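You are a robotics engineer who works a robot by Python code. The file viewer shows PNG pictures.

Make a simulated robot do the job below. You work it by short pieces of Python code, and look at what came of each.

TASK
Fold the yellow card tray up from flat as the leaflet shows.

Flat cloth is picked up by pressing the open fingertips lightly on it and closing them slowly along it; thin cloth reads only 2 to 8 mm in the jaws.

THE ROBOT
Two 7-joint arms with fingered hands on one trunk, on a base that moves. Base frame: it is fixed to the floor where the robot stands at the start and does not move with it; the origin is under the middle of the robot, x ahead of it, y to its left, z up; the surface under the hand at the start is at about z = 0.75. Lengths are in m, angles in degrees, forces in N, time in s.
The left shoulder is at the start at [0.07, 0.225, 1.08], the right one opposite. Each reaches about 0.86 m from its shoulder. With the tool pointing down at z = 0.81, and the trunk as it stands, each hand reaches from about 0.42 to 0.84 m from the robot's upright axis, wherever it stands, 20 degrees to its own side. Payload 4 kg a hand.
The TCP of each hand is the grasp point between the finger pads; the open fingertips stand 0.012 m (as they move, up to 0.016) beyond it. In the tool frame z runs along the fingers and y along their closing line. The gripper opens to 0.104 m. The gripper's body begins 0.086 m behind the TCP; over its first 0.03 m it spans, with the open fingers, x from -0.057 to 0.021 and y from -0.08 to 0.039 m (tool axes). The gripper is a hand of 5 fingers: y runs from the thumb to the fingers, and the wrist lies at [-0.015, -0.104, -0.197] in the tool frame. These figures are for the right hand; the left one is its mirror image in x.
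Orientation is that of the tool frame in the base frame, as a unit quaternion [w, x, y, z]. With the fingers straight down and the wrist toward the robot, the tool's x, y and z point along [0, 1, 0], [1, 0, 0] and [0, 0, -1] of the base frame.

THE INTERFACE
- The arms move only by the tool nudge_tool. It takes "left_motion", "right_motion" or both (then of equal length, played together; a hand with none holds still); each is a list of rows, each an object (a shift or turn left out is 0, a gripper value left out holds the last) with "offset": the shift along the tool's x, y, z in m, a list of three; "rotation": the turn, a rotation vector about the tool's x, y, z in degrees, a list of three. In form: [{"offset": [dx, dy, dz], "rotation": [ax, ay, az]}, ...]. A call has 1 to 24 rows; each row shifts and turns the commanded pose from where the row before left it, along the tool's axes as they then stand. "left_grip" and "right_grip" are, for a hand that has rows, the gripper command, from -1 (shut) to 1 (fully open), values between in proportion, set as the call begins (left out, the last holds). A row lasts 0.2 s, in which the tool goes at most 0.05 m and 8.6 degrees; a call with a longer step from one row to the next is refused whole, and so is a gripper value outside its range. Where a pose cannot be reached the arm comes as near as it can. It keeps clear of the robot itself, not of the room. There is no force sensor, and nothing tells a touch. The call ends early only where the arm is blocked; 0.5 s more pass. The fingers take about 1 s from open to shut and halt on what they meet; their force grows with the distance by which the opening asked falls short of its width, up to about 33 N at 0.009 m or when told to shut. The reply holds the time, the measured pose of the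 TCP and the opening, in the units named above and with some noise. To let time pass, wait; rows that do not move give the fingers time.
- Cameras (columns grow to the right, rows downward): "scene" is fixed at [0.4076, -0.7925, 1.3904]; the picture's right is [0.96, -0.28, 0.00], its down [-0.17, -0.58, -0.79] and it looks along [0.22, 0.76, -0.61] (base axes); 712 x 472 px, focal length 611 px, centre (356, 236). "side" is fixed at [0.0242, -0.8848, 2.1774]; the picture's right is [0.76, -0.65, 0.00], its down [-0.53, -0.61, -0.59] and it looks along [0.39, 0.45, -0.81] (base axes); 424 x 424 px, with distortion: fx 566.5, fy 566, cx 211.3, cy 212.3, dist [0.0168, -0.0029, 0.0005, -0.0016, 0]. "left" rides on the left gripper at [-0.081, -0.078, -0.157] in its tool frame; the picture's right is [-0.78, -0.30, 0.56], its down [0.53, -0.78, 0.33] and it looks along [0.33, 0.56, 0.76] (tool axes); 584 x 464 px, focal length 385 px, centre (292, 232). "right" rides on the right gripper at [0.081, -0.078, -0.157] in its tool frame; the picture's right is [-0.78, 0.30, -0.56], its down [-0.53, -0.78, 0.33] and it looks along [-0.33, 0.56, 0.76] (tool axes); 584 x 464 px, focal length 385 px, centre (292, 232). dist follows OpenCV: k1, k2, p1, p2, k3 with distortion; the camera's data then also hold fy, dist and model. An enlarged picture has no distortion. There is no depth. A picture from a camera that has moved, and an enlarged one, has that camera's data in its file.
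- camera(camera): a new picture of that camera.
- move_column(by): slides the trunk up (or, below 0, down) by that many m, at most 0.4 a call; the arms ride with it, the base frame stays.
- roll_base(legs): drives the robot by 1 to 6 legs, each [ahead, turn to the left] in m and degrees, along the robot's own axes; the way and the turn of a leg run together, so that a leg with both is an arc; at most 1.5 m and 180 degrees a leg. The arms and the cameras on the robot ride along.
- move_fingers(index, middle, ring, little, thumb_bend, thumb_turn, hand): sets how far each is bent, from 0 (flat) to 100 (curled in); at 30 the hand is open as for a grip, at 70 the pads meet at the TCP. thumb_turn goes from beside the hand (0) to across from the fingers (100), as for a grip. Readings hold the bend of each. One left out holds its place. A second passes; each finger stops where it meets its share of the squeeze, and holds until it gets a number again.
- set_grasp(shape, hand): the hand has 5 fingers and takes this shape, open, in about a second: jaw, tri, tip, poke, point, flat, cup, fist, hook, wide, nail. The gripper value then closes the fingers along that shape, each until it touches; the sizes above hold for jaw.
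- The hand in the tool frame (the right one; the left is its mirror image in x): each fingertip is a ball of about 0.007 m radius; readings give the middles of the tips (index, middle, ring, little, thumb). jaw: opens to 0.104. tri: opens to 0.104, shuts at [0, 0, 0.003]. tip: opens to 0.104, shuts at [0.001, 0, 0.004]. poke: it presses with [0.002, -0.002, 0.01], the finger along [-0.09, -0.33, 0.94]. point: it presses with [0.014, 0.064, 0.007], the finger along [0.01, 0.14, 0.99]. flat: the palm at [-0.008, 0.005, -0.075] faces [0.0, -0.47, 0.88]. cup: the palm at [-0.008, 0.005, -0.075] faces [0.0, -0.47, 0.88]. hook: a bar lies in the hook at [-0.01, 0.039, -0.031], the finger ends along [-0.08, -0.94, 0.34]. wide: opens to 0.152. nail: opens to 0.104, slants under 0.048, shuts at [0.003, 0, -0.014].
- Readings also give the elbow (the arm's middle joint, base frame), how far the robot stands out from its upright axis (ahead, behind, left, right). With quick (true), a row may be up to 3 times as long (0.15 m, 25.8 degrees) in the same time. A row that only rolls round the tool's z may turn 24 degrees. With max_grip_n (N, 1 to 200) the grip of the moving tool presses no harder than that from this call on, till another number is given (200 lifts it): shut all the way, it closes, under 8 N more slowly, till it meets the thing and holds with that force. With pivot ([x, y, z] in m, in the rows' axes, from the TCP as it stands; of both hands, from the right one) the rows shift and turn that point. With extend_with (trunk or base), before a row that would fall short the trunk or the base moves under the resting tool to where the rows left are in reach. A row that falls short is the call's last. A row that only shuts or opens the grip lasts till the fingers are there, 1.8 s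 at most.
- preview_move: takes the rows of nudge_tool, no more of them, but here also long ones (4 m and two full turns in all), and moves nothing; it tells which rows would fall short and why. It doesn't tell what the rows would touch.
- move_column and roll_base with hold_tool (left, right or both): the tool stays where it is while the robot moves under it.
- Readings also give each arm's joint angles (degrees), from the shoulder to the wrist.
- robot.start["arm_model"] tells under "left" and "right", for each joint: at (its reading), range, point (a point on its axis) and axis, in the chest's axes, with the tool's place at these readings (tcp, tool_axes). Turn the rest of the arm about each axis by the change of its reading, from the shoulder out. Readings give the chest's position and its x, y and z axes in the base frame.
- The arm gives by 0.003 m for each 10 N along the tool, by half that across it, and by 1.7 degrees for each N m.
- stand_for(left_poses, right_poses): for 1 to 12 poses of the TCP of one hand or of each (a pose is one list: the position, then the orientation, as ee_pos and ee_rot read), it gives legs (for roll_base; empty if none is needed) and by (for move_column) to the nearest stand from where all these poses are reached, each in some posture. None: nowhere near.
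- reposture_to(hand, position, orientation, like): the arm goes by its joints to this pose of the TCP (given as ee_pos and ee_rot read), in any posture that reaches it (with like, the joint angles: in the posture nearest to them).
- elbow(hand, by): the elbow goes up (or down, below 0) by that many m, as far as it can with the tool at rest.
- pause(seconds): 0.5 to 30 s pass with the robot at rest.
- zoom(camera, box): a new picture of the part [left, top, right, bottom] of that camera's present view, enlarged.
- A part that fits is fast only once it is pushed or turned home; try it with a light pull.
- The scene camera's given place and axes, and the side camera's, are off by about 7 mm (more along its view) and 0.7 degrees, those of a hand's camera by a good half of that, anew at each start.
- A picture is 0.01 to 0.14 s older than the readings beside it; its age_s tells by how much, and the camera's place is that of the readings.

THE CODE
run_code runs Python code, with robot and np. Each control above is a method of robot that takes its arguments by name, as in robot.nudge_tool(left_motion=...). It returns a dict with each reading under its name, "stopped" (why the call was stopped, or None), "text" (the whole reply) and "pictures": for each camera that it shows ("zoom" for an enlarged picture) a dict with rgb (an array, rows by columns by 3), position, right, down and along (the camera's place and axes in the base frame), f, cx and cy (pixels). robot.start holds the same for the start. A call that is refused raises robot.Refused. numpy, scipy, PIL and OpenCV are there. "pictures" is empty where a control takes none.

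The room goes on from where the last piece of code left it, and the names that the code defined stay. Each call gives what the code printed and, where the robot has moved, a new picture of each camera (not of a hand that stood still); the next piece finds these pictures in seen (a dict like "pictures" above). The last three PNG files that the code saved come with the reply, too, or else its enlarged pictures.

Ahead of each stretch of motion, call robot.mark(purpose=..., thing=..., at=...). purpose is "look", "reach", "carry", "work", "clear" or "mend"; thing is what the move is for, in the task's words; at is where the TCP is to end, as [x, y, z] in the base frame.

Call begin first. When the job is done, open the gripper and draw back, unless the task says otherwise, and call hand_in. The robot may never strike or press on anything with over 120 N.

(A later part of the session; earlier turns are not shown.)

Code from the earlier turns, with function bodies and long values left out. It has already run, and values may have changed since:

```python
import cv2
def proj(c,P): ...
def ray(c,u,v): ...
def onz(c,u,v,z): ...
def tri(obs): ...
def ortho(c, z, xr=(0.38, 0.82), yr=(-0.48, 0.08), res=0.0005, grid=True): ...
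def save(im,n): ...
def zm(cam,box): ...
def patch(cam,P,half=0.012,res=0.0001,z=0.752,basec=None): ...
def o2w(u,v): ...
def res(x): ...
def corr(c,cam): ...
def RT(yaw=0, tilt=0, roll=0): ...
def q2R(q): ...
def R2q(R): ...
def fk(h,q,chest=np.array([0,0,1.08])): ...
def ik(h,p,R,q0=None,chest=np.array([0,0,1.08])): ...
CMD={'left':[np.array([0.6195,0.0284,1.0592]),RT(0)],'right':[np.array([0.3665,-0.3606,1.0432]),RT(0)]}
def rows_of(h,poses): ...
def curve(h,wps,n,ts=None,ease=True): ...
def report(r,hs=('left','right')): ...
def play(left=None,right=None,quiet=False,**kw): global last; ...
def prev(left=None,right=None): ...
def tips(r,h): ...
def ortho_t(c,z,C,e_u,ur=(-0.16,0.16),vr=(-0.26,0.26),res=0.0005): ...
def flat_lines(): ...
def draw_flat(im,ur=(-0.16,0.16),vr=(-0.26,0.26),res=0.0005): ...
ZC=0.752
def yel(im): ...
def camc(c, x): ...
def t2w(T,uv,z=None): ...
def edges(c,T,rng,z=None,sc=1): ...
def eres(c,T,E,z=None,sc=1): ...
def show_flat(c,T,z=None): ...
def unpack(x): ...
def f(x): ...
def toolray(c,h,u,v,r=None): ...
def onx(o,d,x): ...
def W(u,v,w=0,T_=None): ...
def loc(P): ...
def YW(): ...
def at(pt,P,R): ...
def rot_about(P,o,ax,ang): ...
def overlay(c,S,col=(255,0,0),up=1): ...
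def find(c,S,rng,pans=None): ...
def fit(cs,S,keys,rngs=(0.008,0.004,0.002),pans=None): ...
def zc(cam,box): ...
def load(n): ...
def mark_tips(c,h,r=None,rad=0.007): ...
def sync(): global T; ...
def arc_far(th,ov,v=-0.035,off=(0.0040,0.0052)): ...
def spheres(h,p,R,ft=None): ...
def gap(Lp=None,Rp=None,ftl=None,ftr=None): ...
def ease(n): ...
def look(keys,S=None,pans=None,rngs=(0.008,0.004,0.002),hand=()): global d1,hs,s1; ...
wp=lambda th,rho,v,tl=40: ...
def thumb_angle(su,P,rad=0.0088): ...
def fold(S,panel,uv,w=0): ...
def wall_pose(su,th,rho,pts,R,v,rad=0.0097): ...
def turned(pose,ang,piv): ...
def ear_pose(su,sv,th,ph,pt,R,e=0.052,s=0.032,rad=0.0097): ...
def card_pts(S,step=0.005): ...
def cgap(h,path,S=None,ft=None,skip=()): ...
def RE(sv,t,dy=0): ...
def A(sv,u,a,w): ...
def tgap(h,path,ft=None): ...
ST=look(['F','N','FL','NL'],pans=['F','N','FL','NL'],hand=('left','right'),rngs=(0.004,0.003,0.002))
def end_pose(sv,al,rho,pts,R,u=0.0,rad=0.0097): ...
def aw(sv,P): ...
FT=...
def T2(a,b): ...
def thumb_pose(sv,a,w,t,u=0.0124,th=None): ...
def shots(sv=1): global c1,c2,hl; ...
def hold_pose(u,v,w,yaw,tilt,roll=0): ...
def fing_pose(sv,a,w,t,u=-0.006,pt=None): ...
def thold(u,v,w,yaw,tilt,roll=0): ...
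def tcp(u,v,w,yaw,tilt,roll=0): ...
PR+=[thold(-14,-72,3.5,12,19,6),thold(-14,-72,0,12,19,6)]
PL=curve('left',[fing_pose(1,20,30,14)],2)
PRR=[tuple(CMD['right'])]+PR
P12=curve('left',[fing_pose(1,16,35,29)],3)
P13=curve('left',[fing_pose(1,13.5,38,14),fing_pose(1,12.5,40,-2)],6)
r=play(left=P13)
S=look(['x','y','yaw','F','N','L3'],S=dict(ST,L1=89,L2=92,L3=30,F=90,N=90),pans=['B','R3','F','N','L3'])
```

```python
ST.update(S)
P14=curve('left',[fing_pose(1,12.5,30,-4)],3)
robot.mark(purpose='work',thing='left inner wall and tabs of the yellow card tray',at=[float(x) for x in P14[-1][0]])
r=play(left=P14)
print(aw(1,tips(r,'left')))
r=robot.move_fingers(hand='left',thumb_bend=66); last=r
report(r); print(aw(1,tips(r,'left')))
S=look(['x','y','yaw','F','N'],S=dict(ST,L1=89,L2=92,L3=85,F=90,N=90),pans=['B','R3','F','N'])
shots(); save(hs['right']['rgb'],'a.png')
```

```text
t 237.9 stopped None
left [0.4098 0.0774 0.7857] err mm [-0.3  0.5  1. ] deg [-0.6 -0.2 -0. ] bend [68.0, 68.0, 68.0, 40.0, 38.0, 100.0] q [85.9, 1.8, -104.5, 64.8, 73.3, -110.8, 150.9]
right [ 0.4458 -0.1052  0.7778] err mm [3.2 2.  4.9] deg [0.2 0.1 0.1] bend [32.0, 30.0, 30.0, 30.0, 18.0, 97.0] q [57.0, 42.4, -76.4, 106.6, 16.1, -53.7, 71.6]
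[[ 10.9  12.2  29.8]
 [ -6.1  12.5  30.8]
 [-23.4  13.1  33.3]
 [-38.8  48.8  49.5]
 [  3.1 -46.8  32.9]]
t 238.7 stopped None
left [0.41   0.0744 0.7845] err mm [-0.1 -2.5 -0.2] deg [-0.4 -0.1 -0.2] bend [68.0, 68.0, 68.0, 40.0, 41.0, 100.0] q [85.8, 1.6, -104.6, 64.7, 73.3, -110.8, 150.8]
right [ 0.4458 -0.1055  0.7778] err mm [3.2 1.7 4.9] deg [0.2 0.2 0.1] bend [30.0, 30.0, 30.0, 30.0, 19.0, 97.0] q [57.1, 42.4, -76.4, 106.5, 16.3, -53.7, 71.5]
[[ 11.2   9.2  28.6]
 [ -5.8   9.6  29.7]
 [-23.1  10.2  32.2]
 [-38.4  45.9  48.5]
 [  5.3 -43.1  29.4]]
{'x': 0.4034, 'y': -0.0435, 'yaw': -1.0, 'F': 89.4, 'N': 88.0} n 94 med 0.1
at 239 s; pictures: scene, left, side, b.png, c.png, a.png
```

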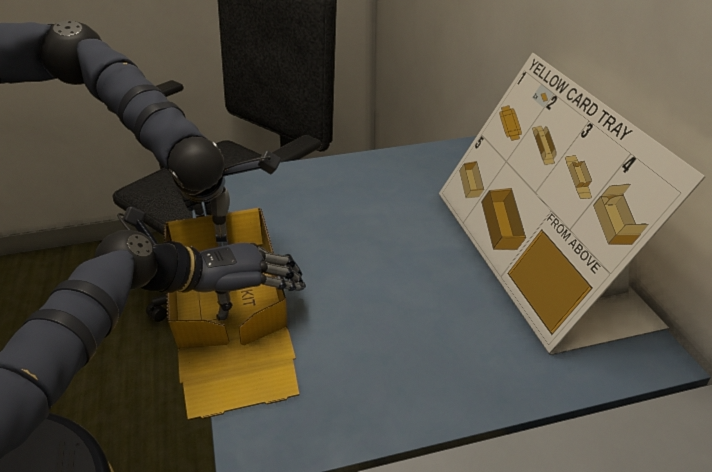

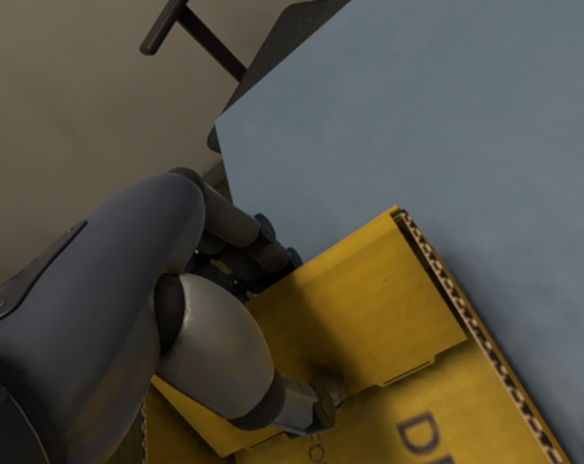

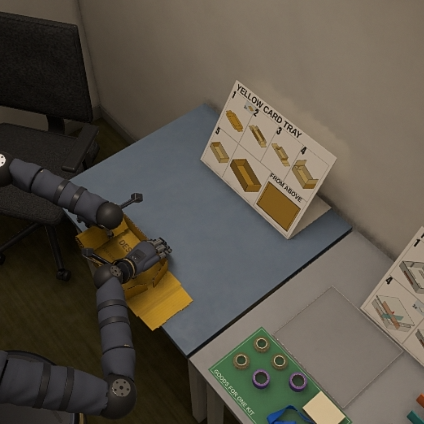

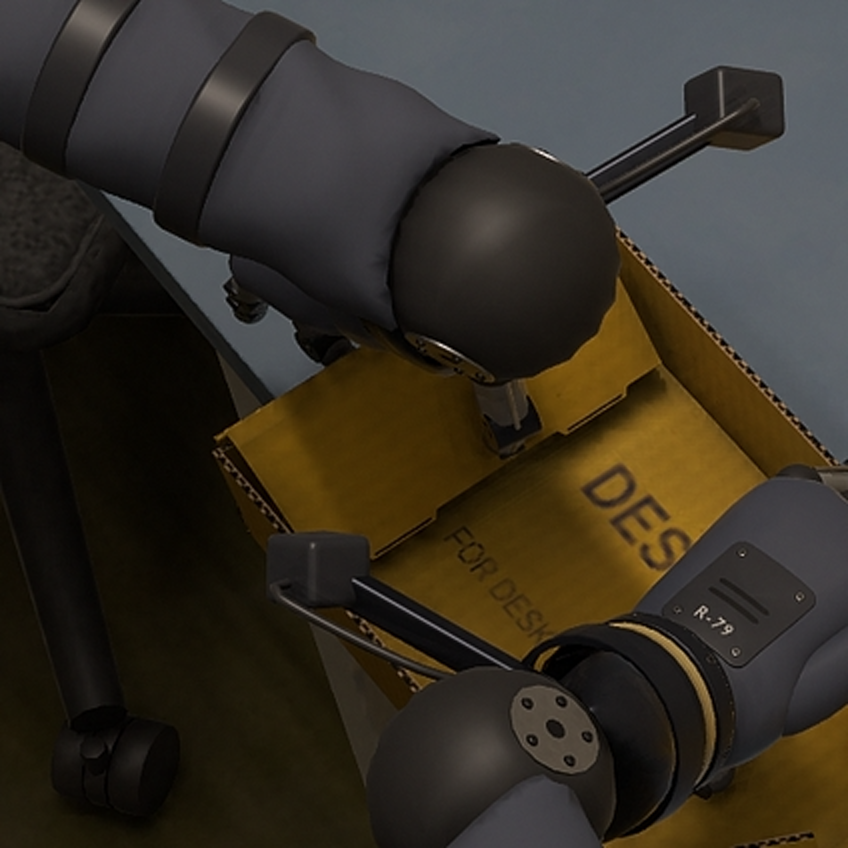

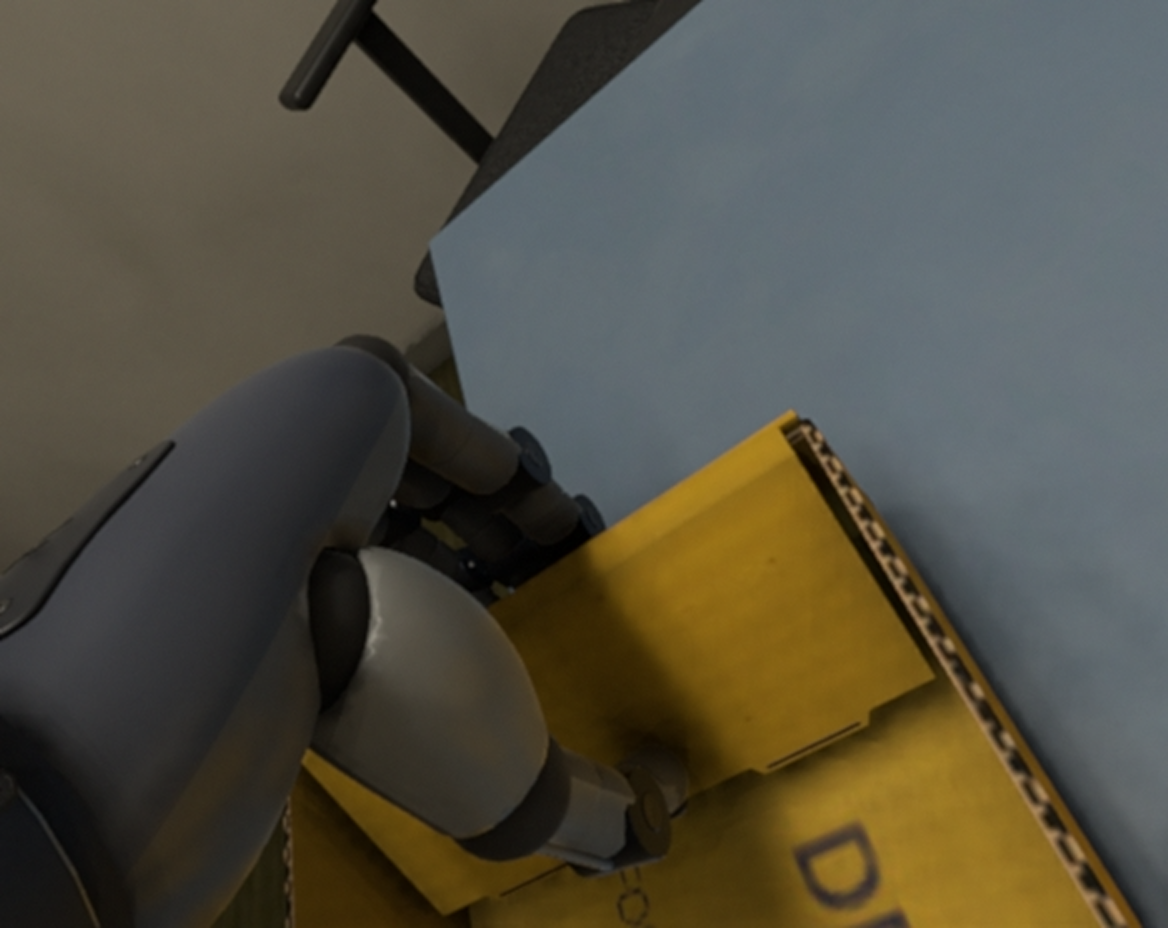

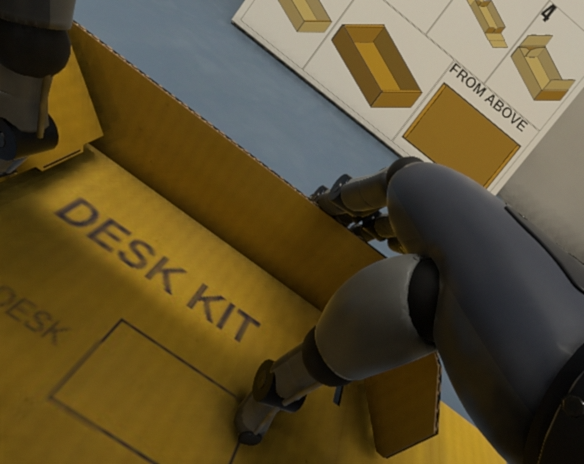

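```python
r=robot.pause(seconds=1.0); last=r
report(r); print(aw(1,tips(r,'left'))); print(r['text'][:400])
```

```text
t 239.7 stopped None
left [0.4101 0.0745 0.7843] err mm [ 0.  -2.4 -0.4] deg [-0.4 -0.1 -0.2] bend [68.0, 68.0, 68.0, 40.0, 41.0, 100.0] q [85.7, 1.6, -104.6, 64.6, 73.2, -110.8, 150.8]
right [ 0.4462 -0.1054  0.778 ] err mm [3.6 1.8 5.1] deg [0.3 0.2 0.1] bend [30.0, 30.0, 30.0, 30.0, 18.0, 97.0] q [57.1, 42.4, -76.4, 106.5, 16.1, -53.7, 71.6]
[[ 11.3   9.3  28.4]
 [ -5.7   9.7  29.5]
 [-23.   10.3  32. ]
 [-38.3  46.   48.3]
 [  4.2 -42.9  27.9]]
time_s: 239.7
left_ee_pos: [0.4101, 0.0745, 0.7843]
left_ee_rot: [0.001, 0.01, 0.999, 0.031]
left_opening: 0.0377
left_shape: fingers
left_bend: [68.0, 68.0, 68.0, 40.0, 41.0, 100.0]
left_fingertips: [[-0.0064, 0.0089, 0.0045], [0.0106, 0.0093, 0.0034], [0.0279, 0.01, 0.0009], [0.0433, 0.0466, -0.0132], [0.0005, -0.0432, 0.0017]]
left_joint angles: [85.7, 1.6, -104.6, 64.6, 73.2, -110.8, 150.8]
le
at 240 s; pictures: scene, side
```

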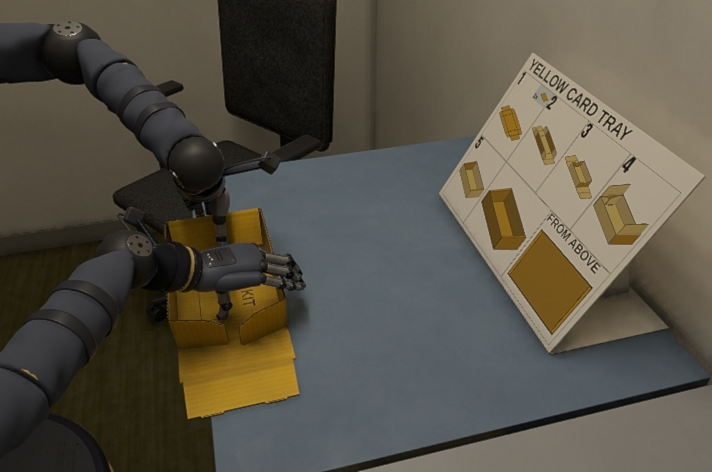

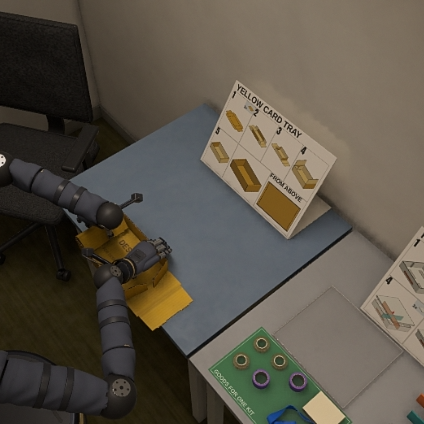

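```python
r=play(left=[fing_pose(1,13.5,29,-4)],max_grip_n=20)
print(aw(1,tips(r,'left')))
r=robot.move_fingers(hand='left',thumb_bend=67); last=r
report(r); print(aw(1,tips(r,'left'))); print([l for l in r['text'].split('\n') if not l.startswith(('left_','right_','chest','robot','stands','trunk'))])
S=look(['x','y','yaw','F','N'],S=dict(ST,L1=89,L2=92,L3=85,F=90,N=90),pans=['B','R3','F','N'])
shots(); save(hs['right']['rgb'],'a.png')
```

```text
t 240.4 stopped None
left [0.4094 0.076  0.7829] err mm [-0.7 -1.9 -0.8] deg [-0.4 -0.1 -0.2] bend [68.0, 68.0, 68.0, 40.0, 41.0, 100.0] q [85.7, 1.8, -104.6, 64.9, 73.2, -110.8, 150.9]
right [ 0.4461 -0.1055  0.7778] err mm [3.5 1.7 4.9] deg [0.3 0.2 0.1] bend [30.0, 30.0, 30.0, 30.0, 19.0, 97.0] q [57.1, 42.4, -76.4, 106.5, 16.2, -53.7, 71.6]
[[ 10.6  10.8  27. ]
 [ -6.4  11.2  28.1]
 [-23.7  11.8  30.6]
 [-39.   47.5  46.9]
 [  4.6 -41.   27.2]]
t 241.3 stopped None
left [0.4093 0.0758 0.7826] err mm [-0.8 -2.1 -1.1] deg [-0.4 -0.1 -0.2] bend [68.0, 68.0, 68.0, 40.0, 55.0, 99.0] q [85.7, 1.8, -104.7, 64.9, 73.2, -110.8, 150.9]
right [ 0.4459 -0.1054  0.7778] err mm [3.3 1.8 4.9] deg [0.2 0.2 0.1] bend [33.0, 30.0, 30.0, 30.0, 17.0, 97.0] q [57.1, 42.4, -76.4, 106.5, 16.4, -53.8, 71.5]
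[[ 10.5  10.6  26.7]
 [ -6.5  11.   27.8]
 [-23.8  11.6  30.3]
 [-39.1  47.3  46.6]
 [  7.1 -34.6  26.8]]
['time_s: 241.3']
{'x': 0.4033, 'y': -0.0435, 'yaw': -1.0, 'F': 89.3, 'N': 88.1} n 94 med 0.11
at 242 s; pictures: scene, left, side, b.png, c.png, a.png
```

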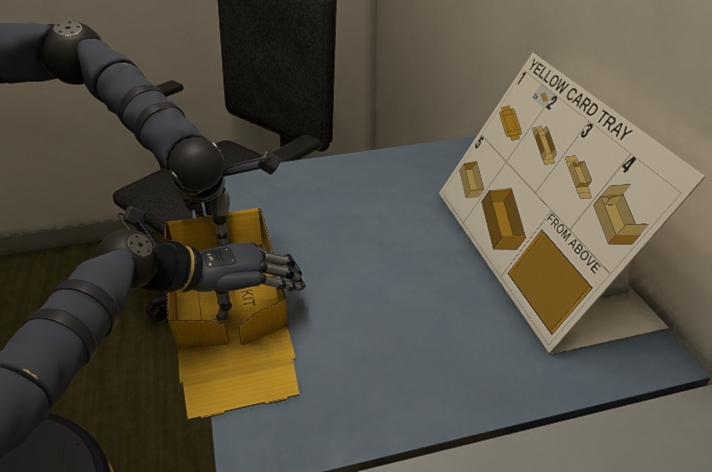

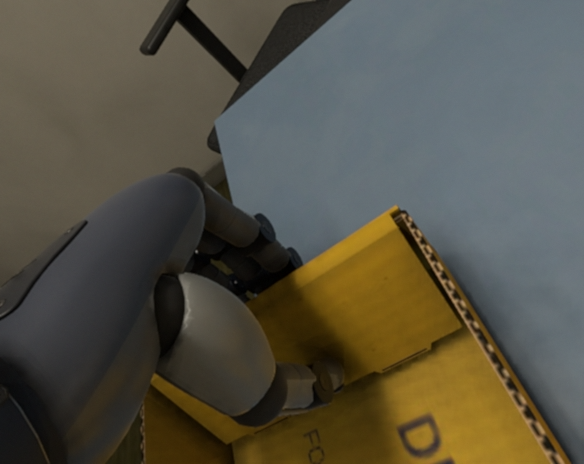

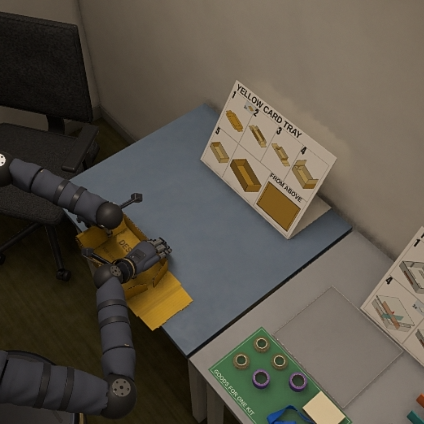

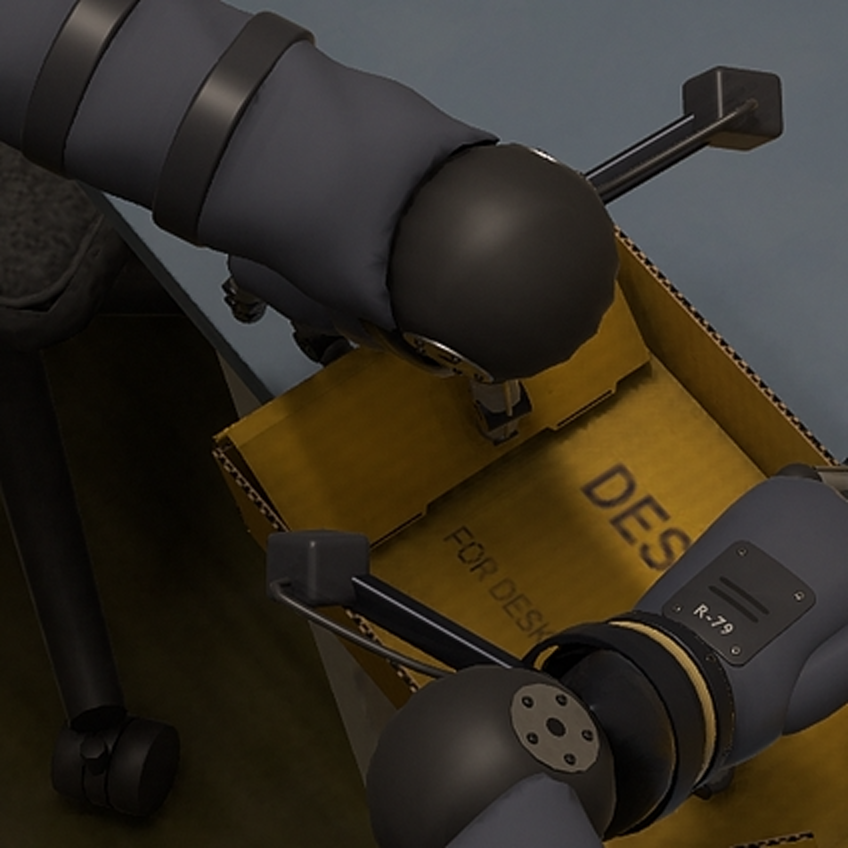

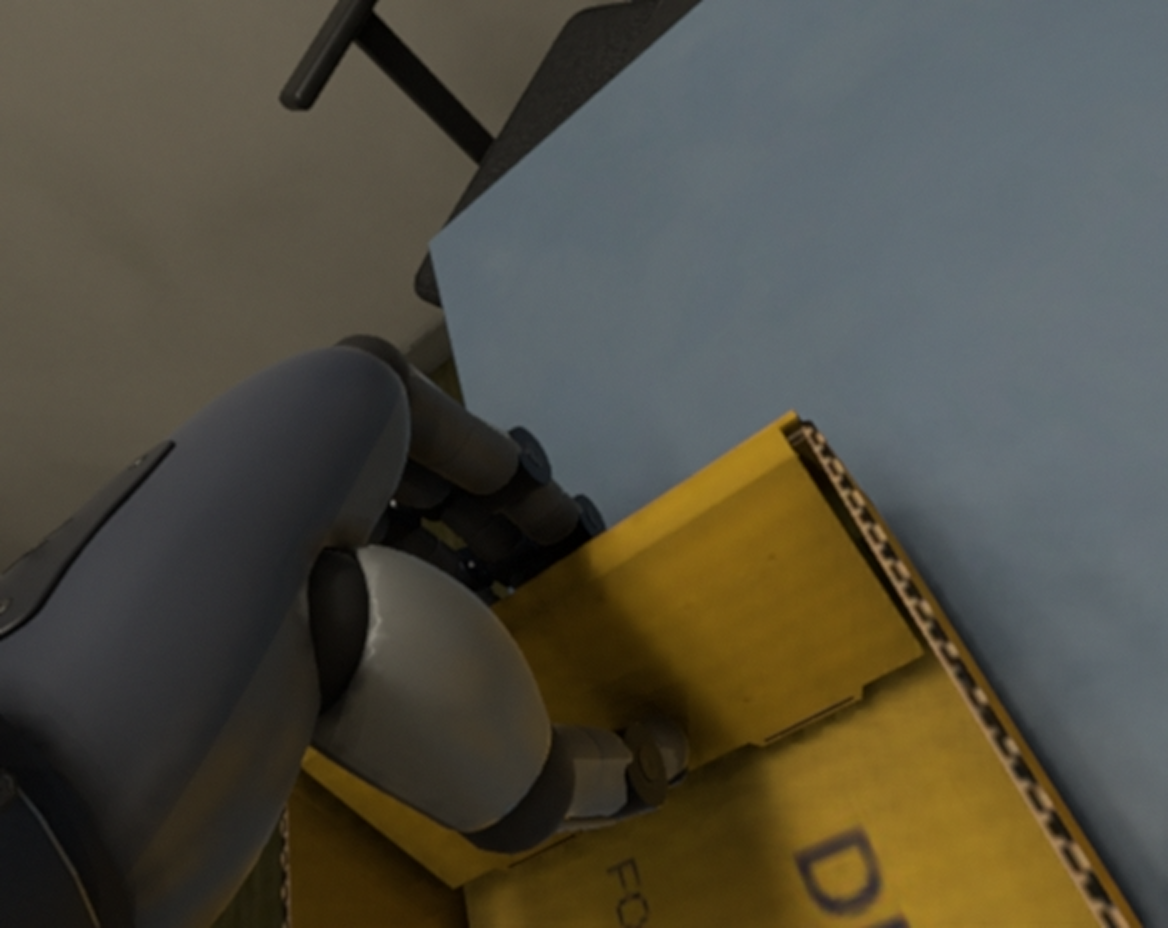

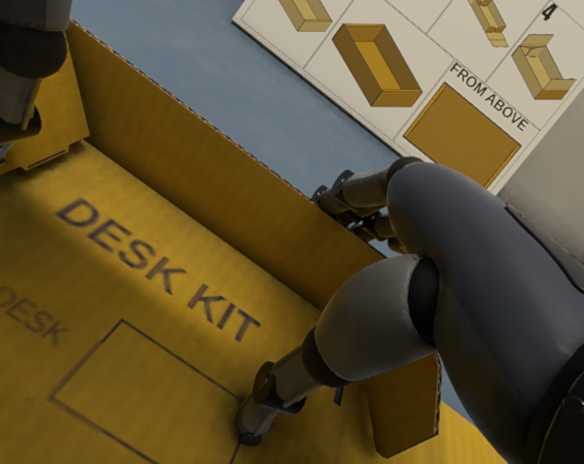

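```python
r=robot.move_fingers(hand='left',thumb_bend=90); last=r
report(r); print(aw(1,tips(r,'left')))
shots(); save(robot.camera(camera='right')['pictures']['right']['rgb'],'a.png')
```

```text
t 242.6 stopped None
left [0.4094 0.0759 0.7825] err mm [-0.7 -2.  -1.2] deg [-0.3 -0.2 -0.2] bend [68.0, 68.0, 68.0, 40.0, 58.0, 99.0] q [85.7, 1.7, -104.7, 64.8, 73.2, -110.8, 150.9]
right [ 0.446  -0.1052  0.7782] err mm [3.4 2.  5.3] deg [0.2 0.2 0.1] bend [30.0, 30.0, 30.0, 30.0, 16.0, 97.0] q [57.2, 42.4, -76.4, 106.6, 16.4, -53.8, 71.5]
[[ 10.6  10.7  26.6]
 [ -6.4  11.1  27.7]
 [-23.7  11.7  30.1]
 [-39.   47.4  46.5]
 [  5.5 -29.7  23.7]]
at 243 s; pictures: scene, left, side, b.png, c.png, a.png
```

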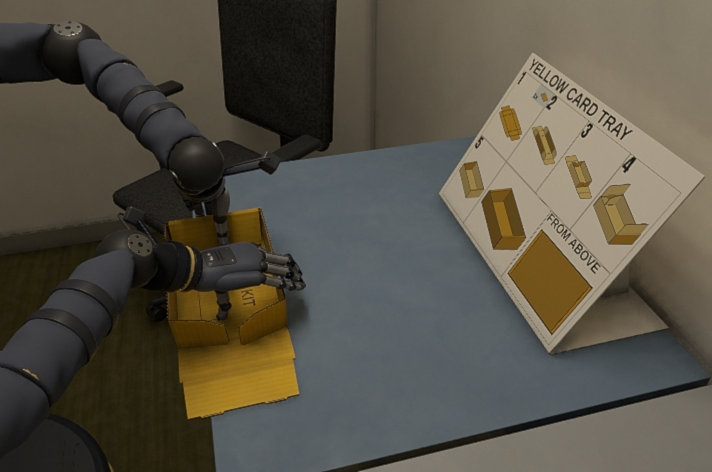

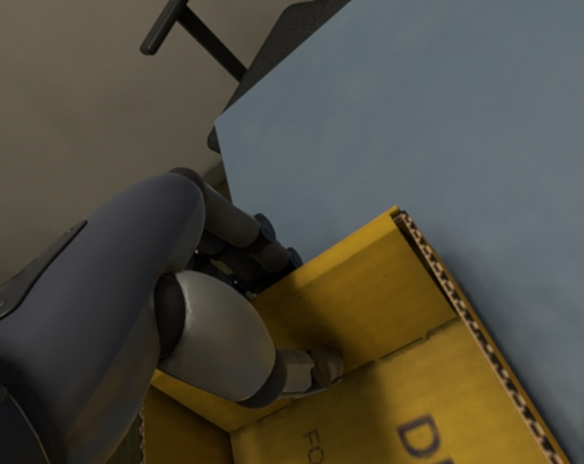

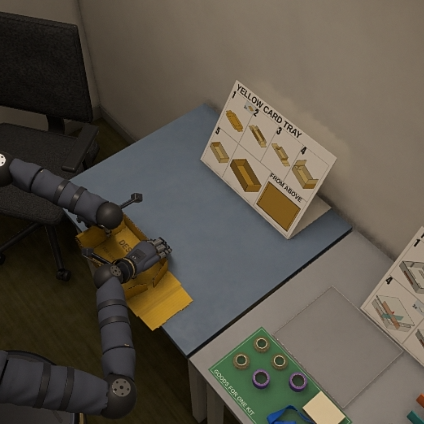

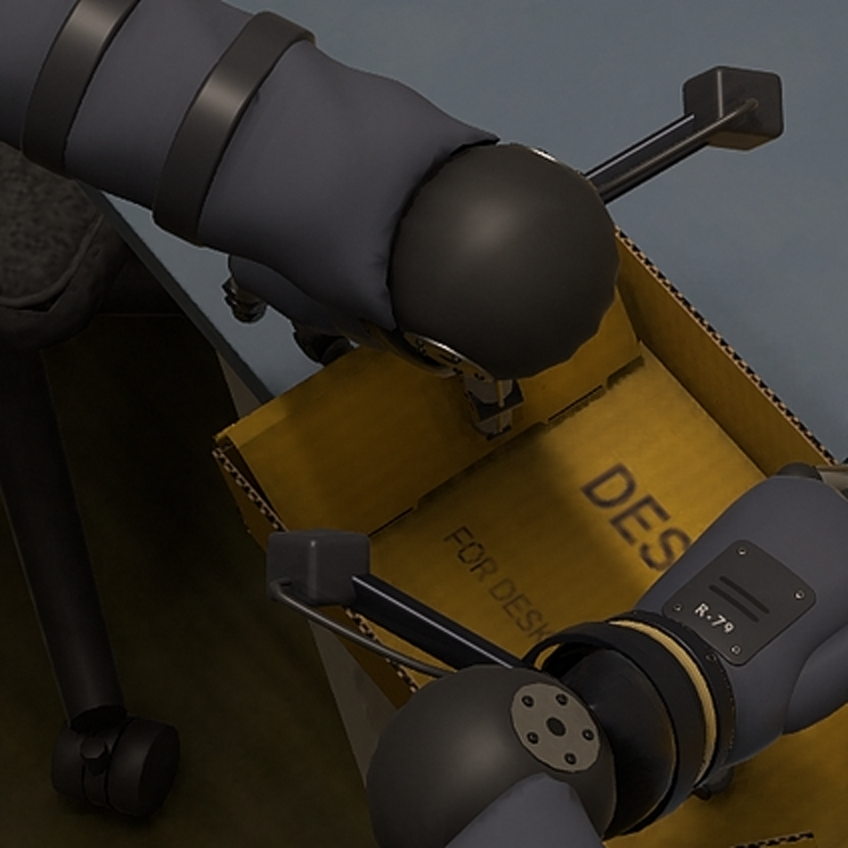

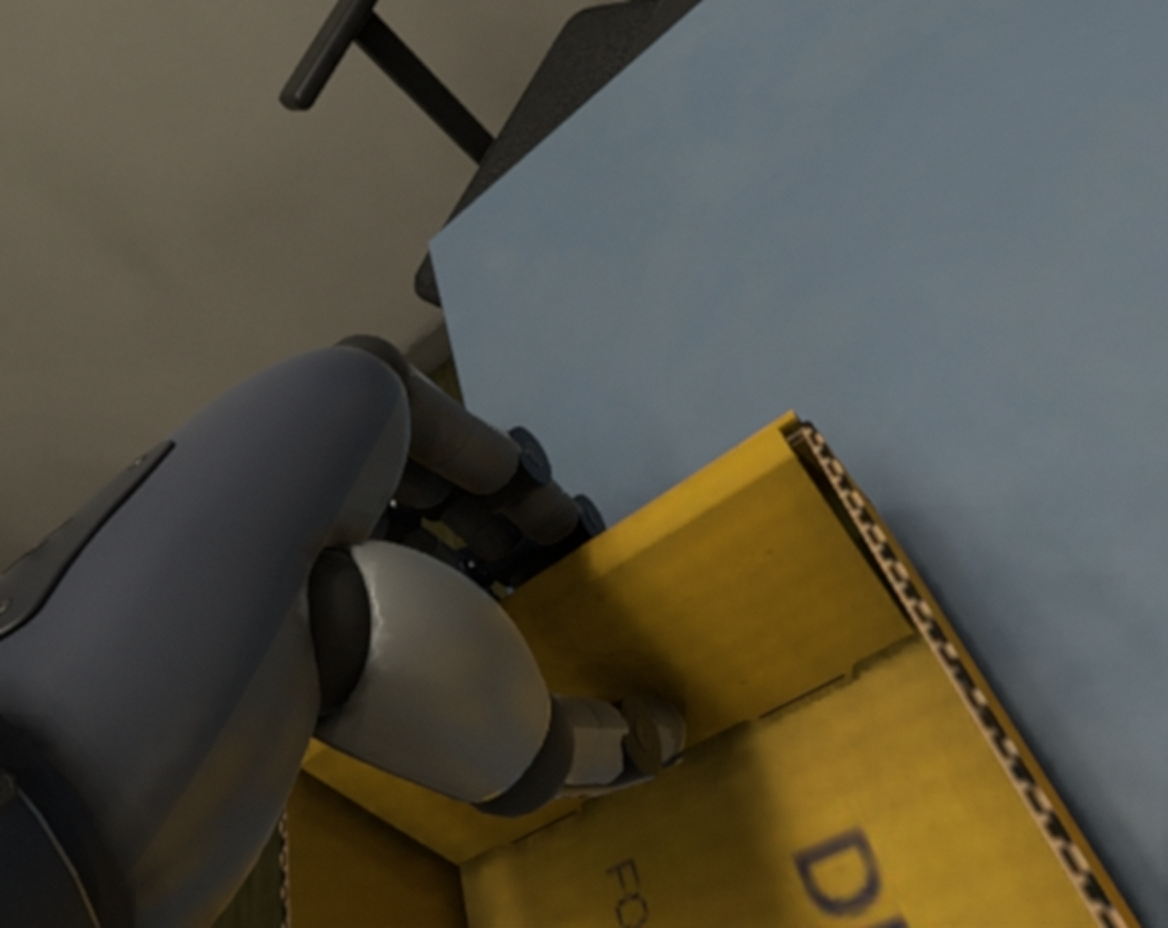

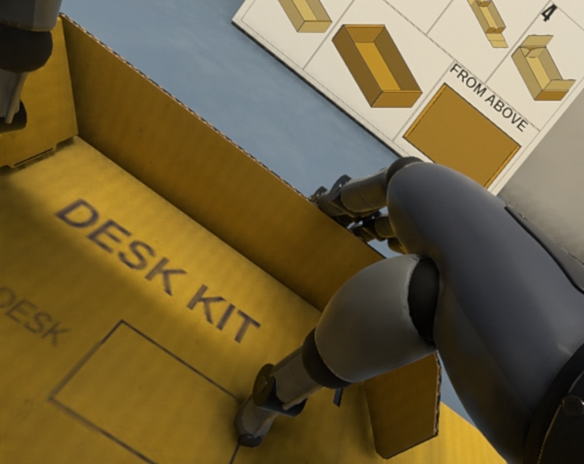

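```python
r=play(left=[tuple(CMD['left'])],left_grip=-1,max_grip_n=20)
print(r['left_opening']); print(aw(1,tips(r,'left')))
S=look(['x','y','yaw','F','N'],S=dict(ST,L1=89,L2=92,L3=88,F=90,N=90),pans=['B','R3','F','N'])
shots(); save(zc('right',[0,40,160,200])['rgb'],'a.png')
```

```text
t 243.7 stopped None
left [0.4109 0.0784 0.7827] err mm [ 0.8  0.5 -1. ] deg [-0.3 -0.2 -0.2] bend [70.0, 70.0, 70.0, 70.0, 58.0, 100.0] q [85.6, 1.8, -104.6, 64.8, 73.1, -110.8, 150.8]
right [ 0.4461 -0.1051  0.7782] err mm [3.5 2.1 5.3] deg [0.2 0.2 0.1] bend [30.0, 30.0, 30.0, 30.0, 14.0, 97.0] q [57.2, 42.4, -76.4, 106.5, 16.5, -53.8, 71.5]
0.0099
[[ 11.9   9.7  27.5]
 [ -6.5  10.7  26.8]
 [-21.9  10.1  30.3]
 [-38.9   9.8  40.8]
 [  6.6 -22.1  24.8]]
{'x': 0.4028, 'y': -0.0433, 'yaw': -0.8, 'F': 89.1, 'N': 88.0} n 100 med 0.12
at 244 s; pictures: scene, left, side, b.png, c.png, a.png
```

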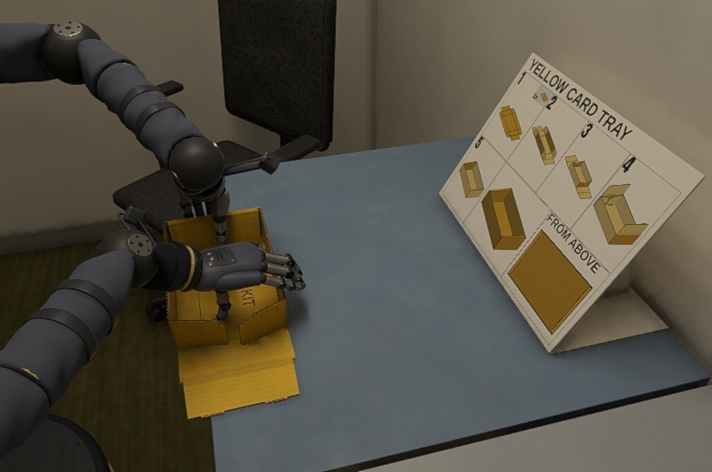

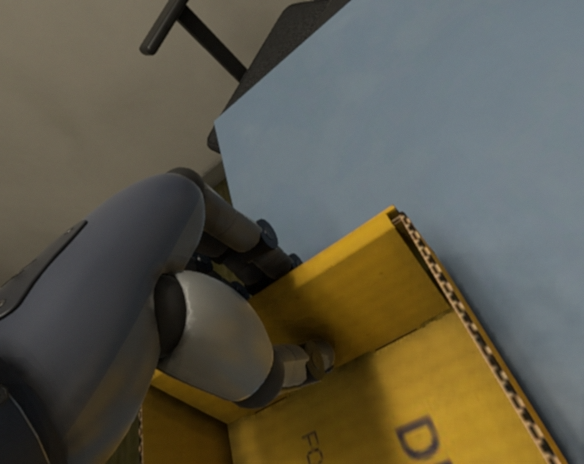

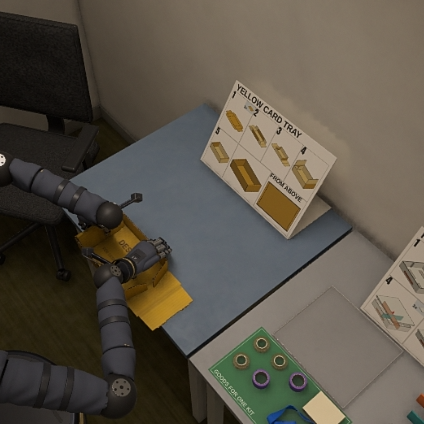

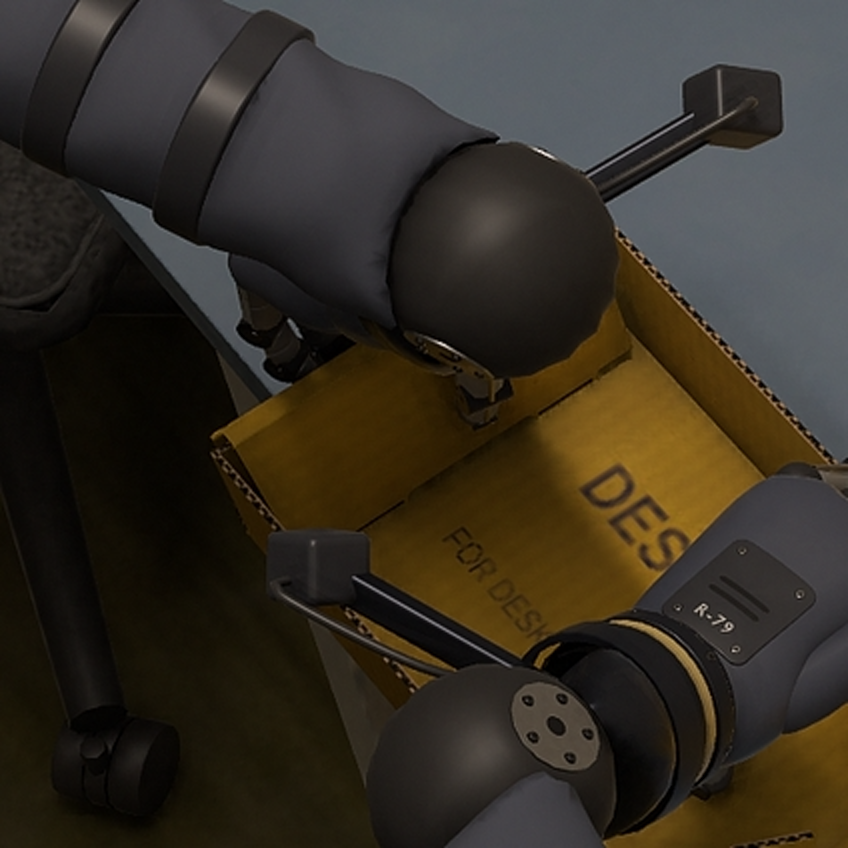

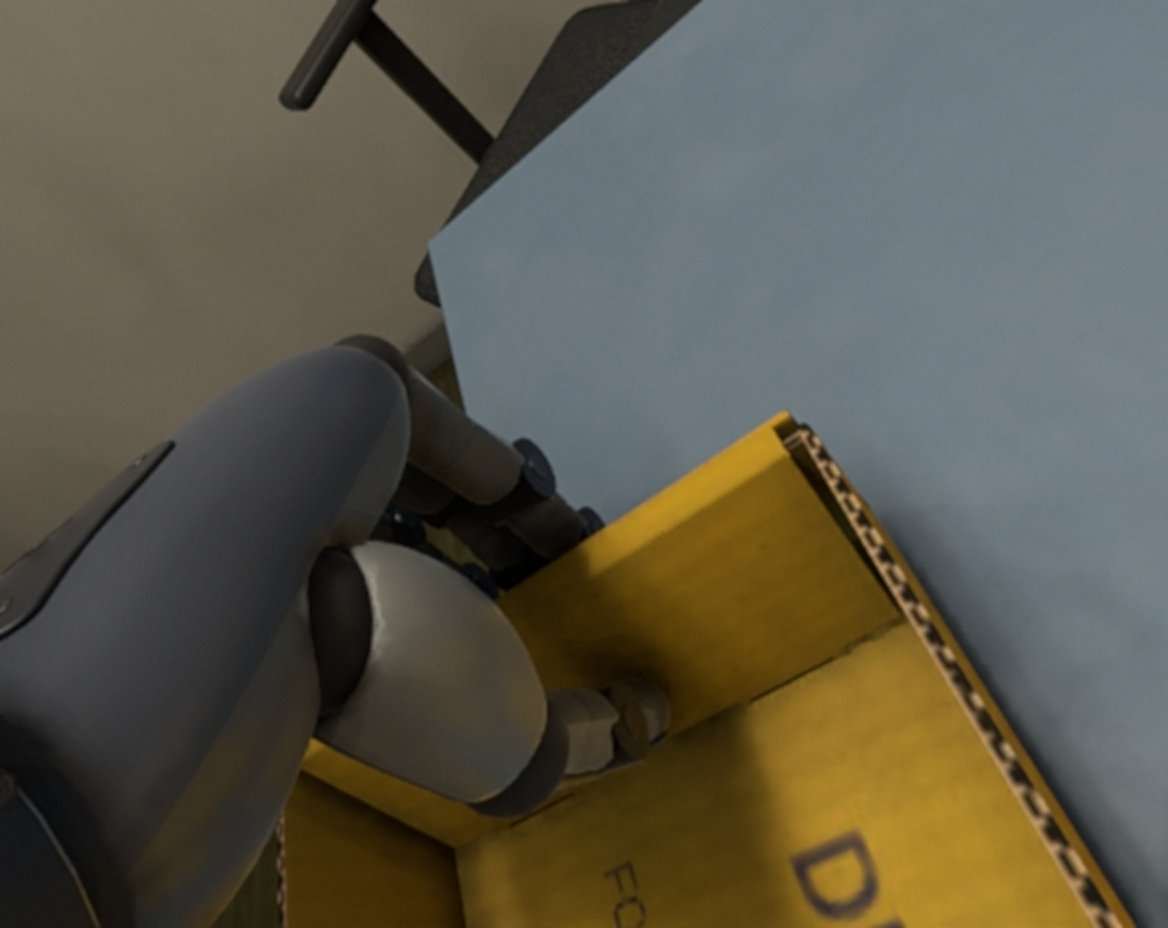

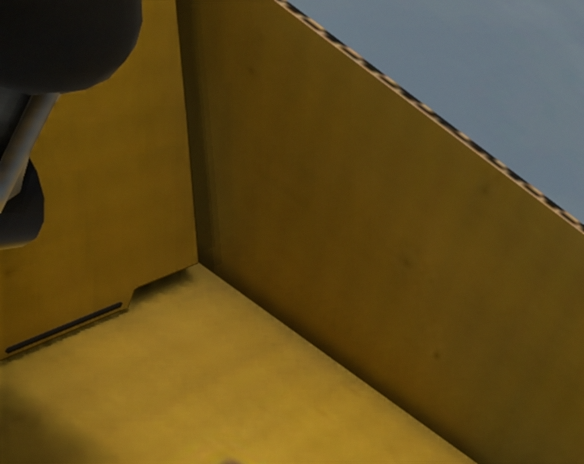

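```python
ST.update(S); sync()
z=zc('right',[0,90,110,200])
def onz(c,u,v,w=0):
    d=ray(c,u,v); return c['position']+d*((ZC+w-c['position'][2])/d[2])
im=overlay(z,ST); save(np.hstack([z['rgb'],im]),'a.png')
z0=zc('right',[0,40,160,200])
print(aw(1,onz(z0,127,309)),aw(1,onz(z0,5,358)),aw(1,onz(z0,198,262,0.003)),aw(1,onz(z0,350,371)))
z2=zc('side',[80,225,130,255]); save(np.hstack([z2['rgb'],overlay(z2,ST)]),'b.png')
r=robot.pause(seconds=0.5); last=r; print(r['left_opening'],r['left_bend']); print(aw(1,tips(r,'left')))
```

```text
[[ 51.4 -27.9   0. ]] [[ 27.1 -27.7   0. ]] [[ 69.2 -26.6   3. ]] [[ 72.7 -59.3   0. ]]
0.0085 [70.0, 70.0, 70.0, 71.0, 57.0, 100.0]
[[ 12.7   9.4  27.4]
 [ -4.2   9.7  28.5]
 [-20.5   9.3  29.8]
 [-36.3   8.1  41.8]
 [  7.2 -22.4  24.9]]
at 244 s; pictures: scene, side, a.png, b.png
```

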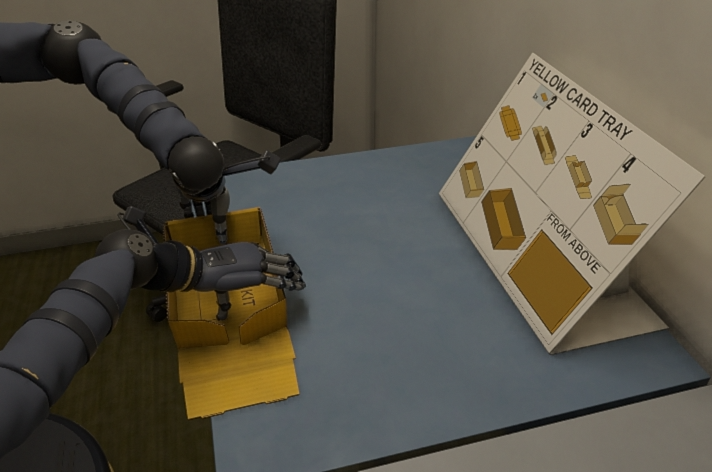

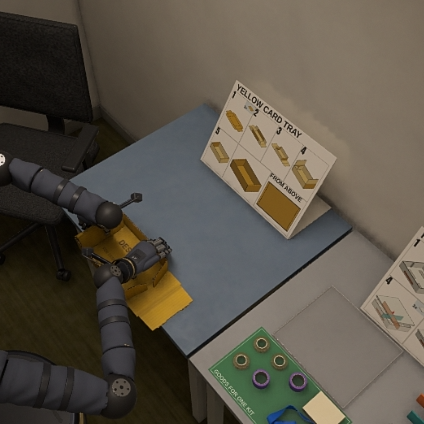

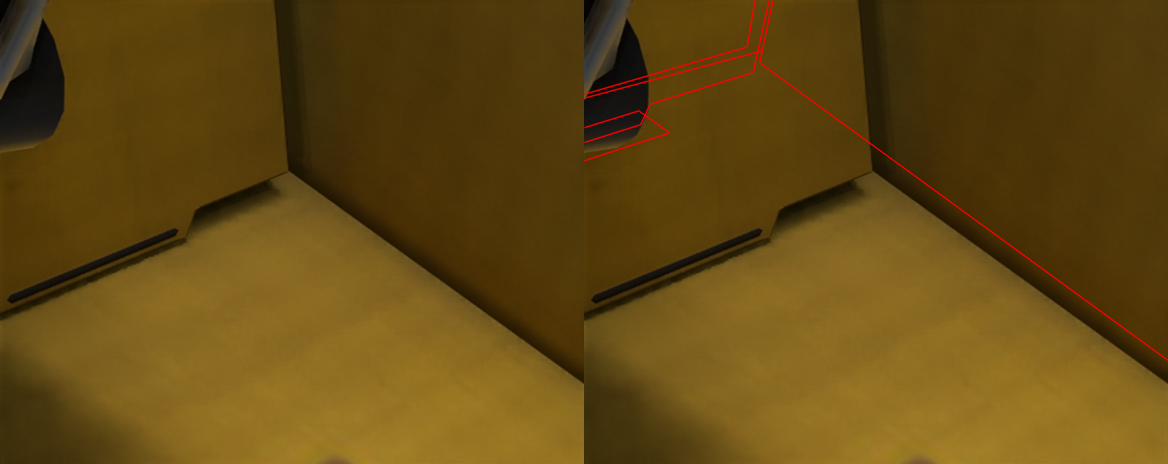

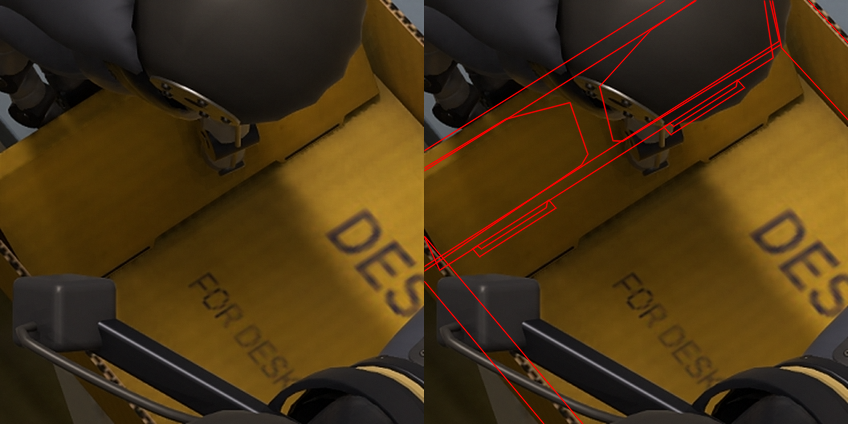

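```python
r=play(left=[tuple(CMD['left'])],left_grip=-1,max_grip_n=200)
r=robot.pause(seconds=0.5); last=r
print(r['left_opening'],r['left_bend']); print(aw(1,tips(r,'left')))
z=zc('right',[0,60,140,200]); save(z['rgb'],'a.png')
z2=zc('side',[80,225,130,255]); save(np.hstack([z2['rgb'],overlay(z2,ST)]),'b.png')
```

```text
t 244.9 stopped None
left [0.411  0.0784 0.7828] err mm [ 0.9  0.5 -0.9] deg [-0.6 -0.2 -0.5] bend [70.0, 70.0, 70.0, 71.0, 58.0, 100.0] q [85.7, 2.1, -104.6, 65.3, 73.0, -110.6, 150.8]
right [ 0.446  -0.1052  0.778 ] err mm [3.4 2.  5.1] deg [0.1 0.2 0.2] bend [30.0, 30.0, 30.0, 30.0, 14.0, 97.0] q [57.2, 42.4, -76.4, 106.5, 16.4, -53.7, 71.5]
0.0058 [71.0, 71.0, 71.0, 71.0, 58.0, 100.0]
[[  7.9   9.   28.2]
 [ -4.7   9.3  28.2]
 [-21.8   8.7  31.2]
 [-37.2   8.9  42.1]
 [  6.5 -19.7  25.7]]
at 246 s; pictures: scene, left, side, a.png, b.png
```

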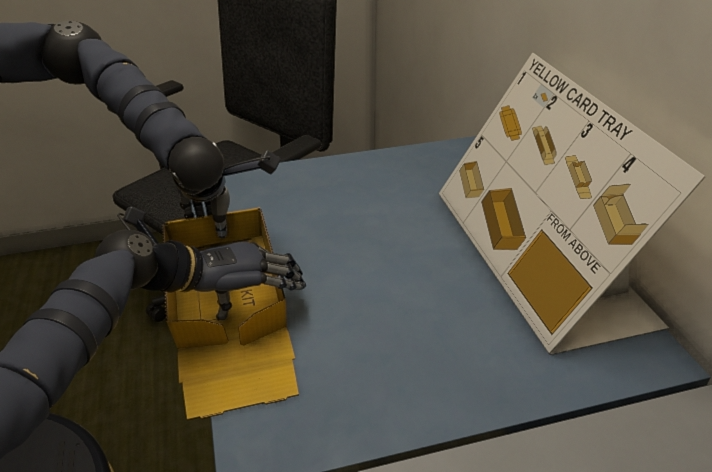

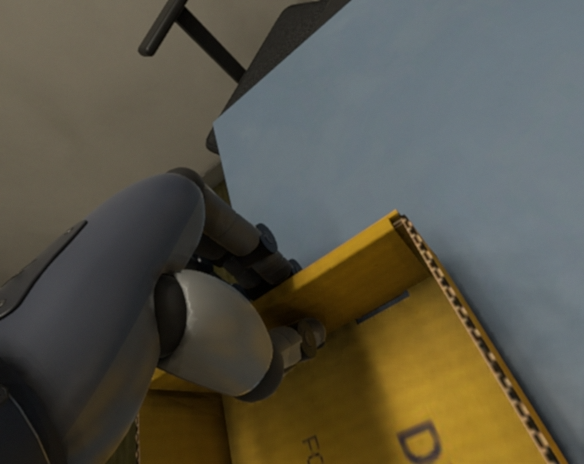

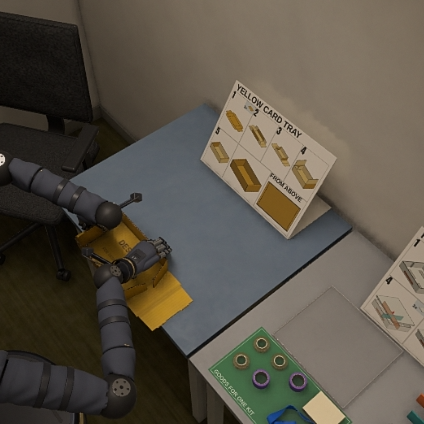

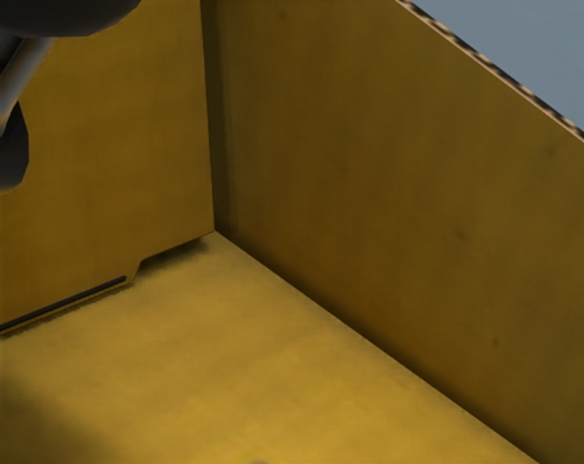

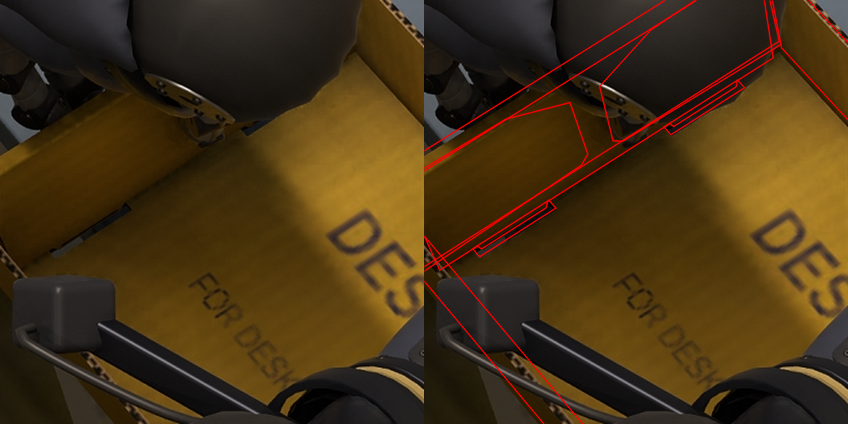

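```python
z=zc('right',[0,50,110,160]); save(np.clip(z['rgb'].astype(float)*1.6,0,255).astype(np.uint8),'a.png')
z2=zc('left',[330,250,450,350]); save(np.clip(z2['rgb'].astype(float)*1.6,0,255).astype(np.uint8),'b.png')
z3=zc('side',[80,232,110,262]); save(cv2.resize(np.clip(z3['rgb'].astype(float)*2,0,255).astype(np.uint8),None,fx=2,fy=2,interpolation=cv2.INTER_CUBIC),'c.png')
r=robot.pause(seconds=0.5); last=r; report(r); print(r['left_opening']); print(aw(1,tips(r,'left')))
```

```text
t 246.6 stopped None
left [0.4104 0.0793 0.783 ] err mm [ 0.3  1.4 -0.7] deg [-0.3 -0.3 -0.5] bend [71.0, 71.0, 72.0, 71.0, 62.0, 100.0] q [85.7, 2.1, -104.7, 65.3, 72.8, -110.6, 150.9]
right [ 0.446  -0.1049  0.7774] err mm [3.4 2.3 4.5] deg [ 0.3  0.  -0. ] bend [30.0, 30.0, 30.0, 30.0, 17.0, 97.0] q [56.9, 42.5, -76.3, 106.6, 15.9, -53.6, 71.8]
0.0
[[ 11.7   6.   27.6]
 [ -4.2   6.1  28. ]
 [-21.1   5.8  31.2]
 [-36.9   6.5  43.3]
 [  7.4 -12.1  27.2]]
at 247 s; pictures: scene, left, side, a.png, b.png, c.png
```

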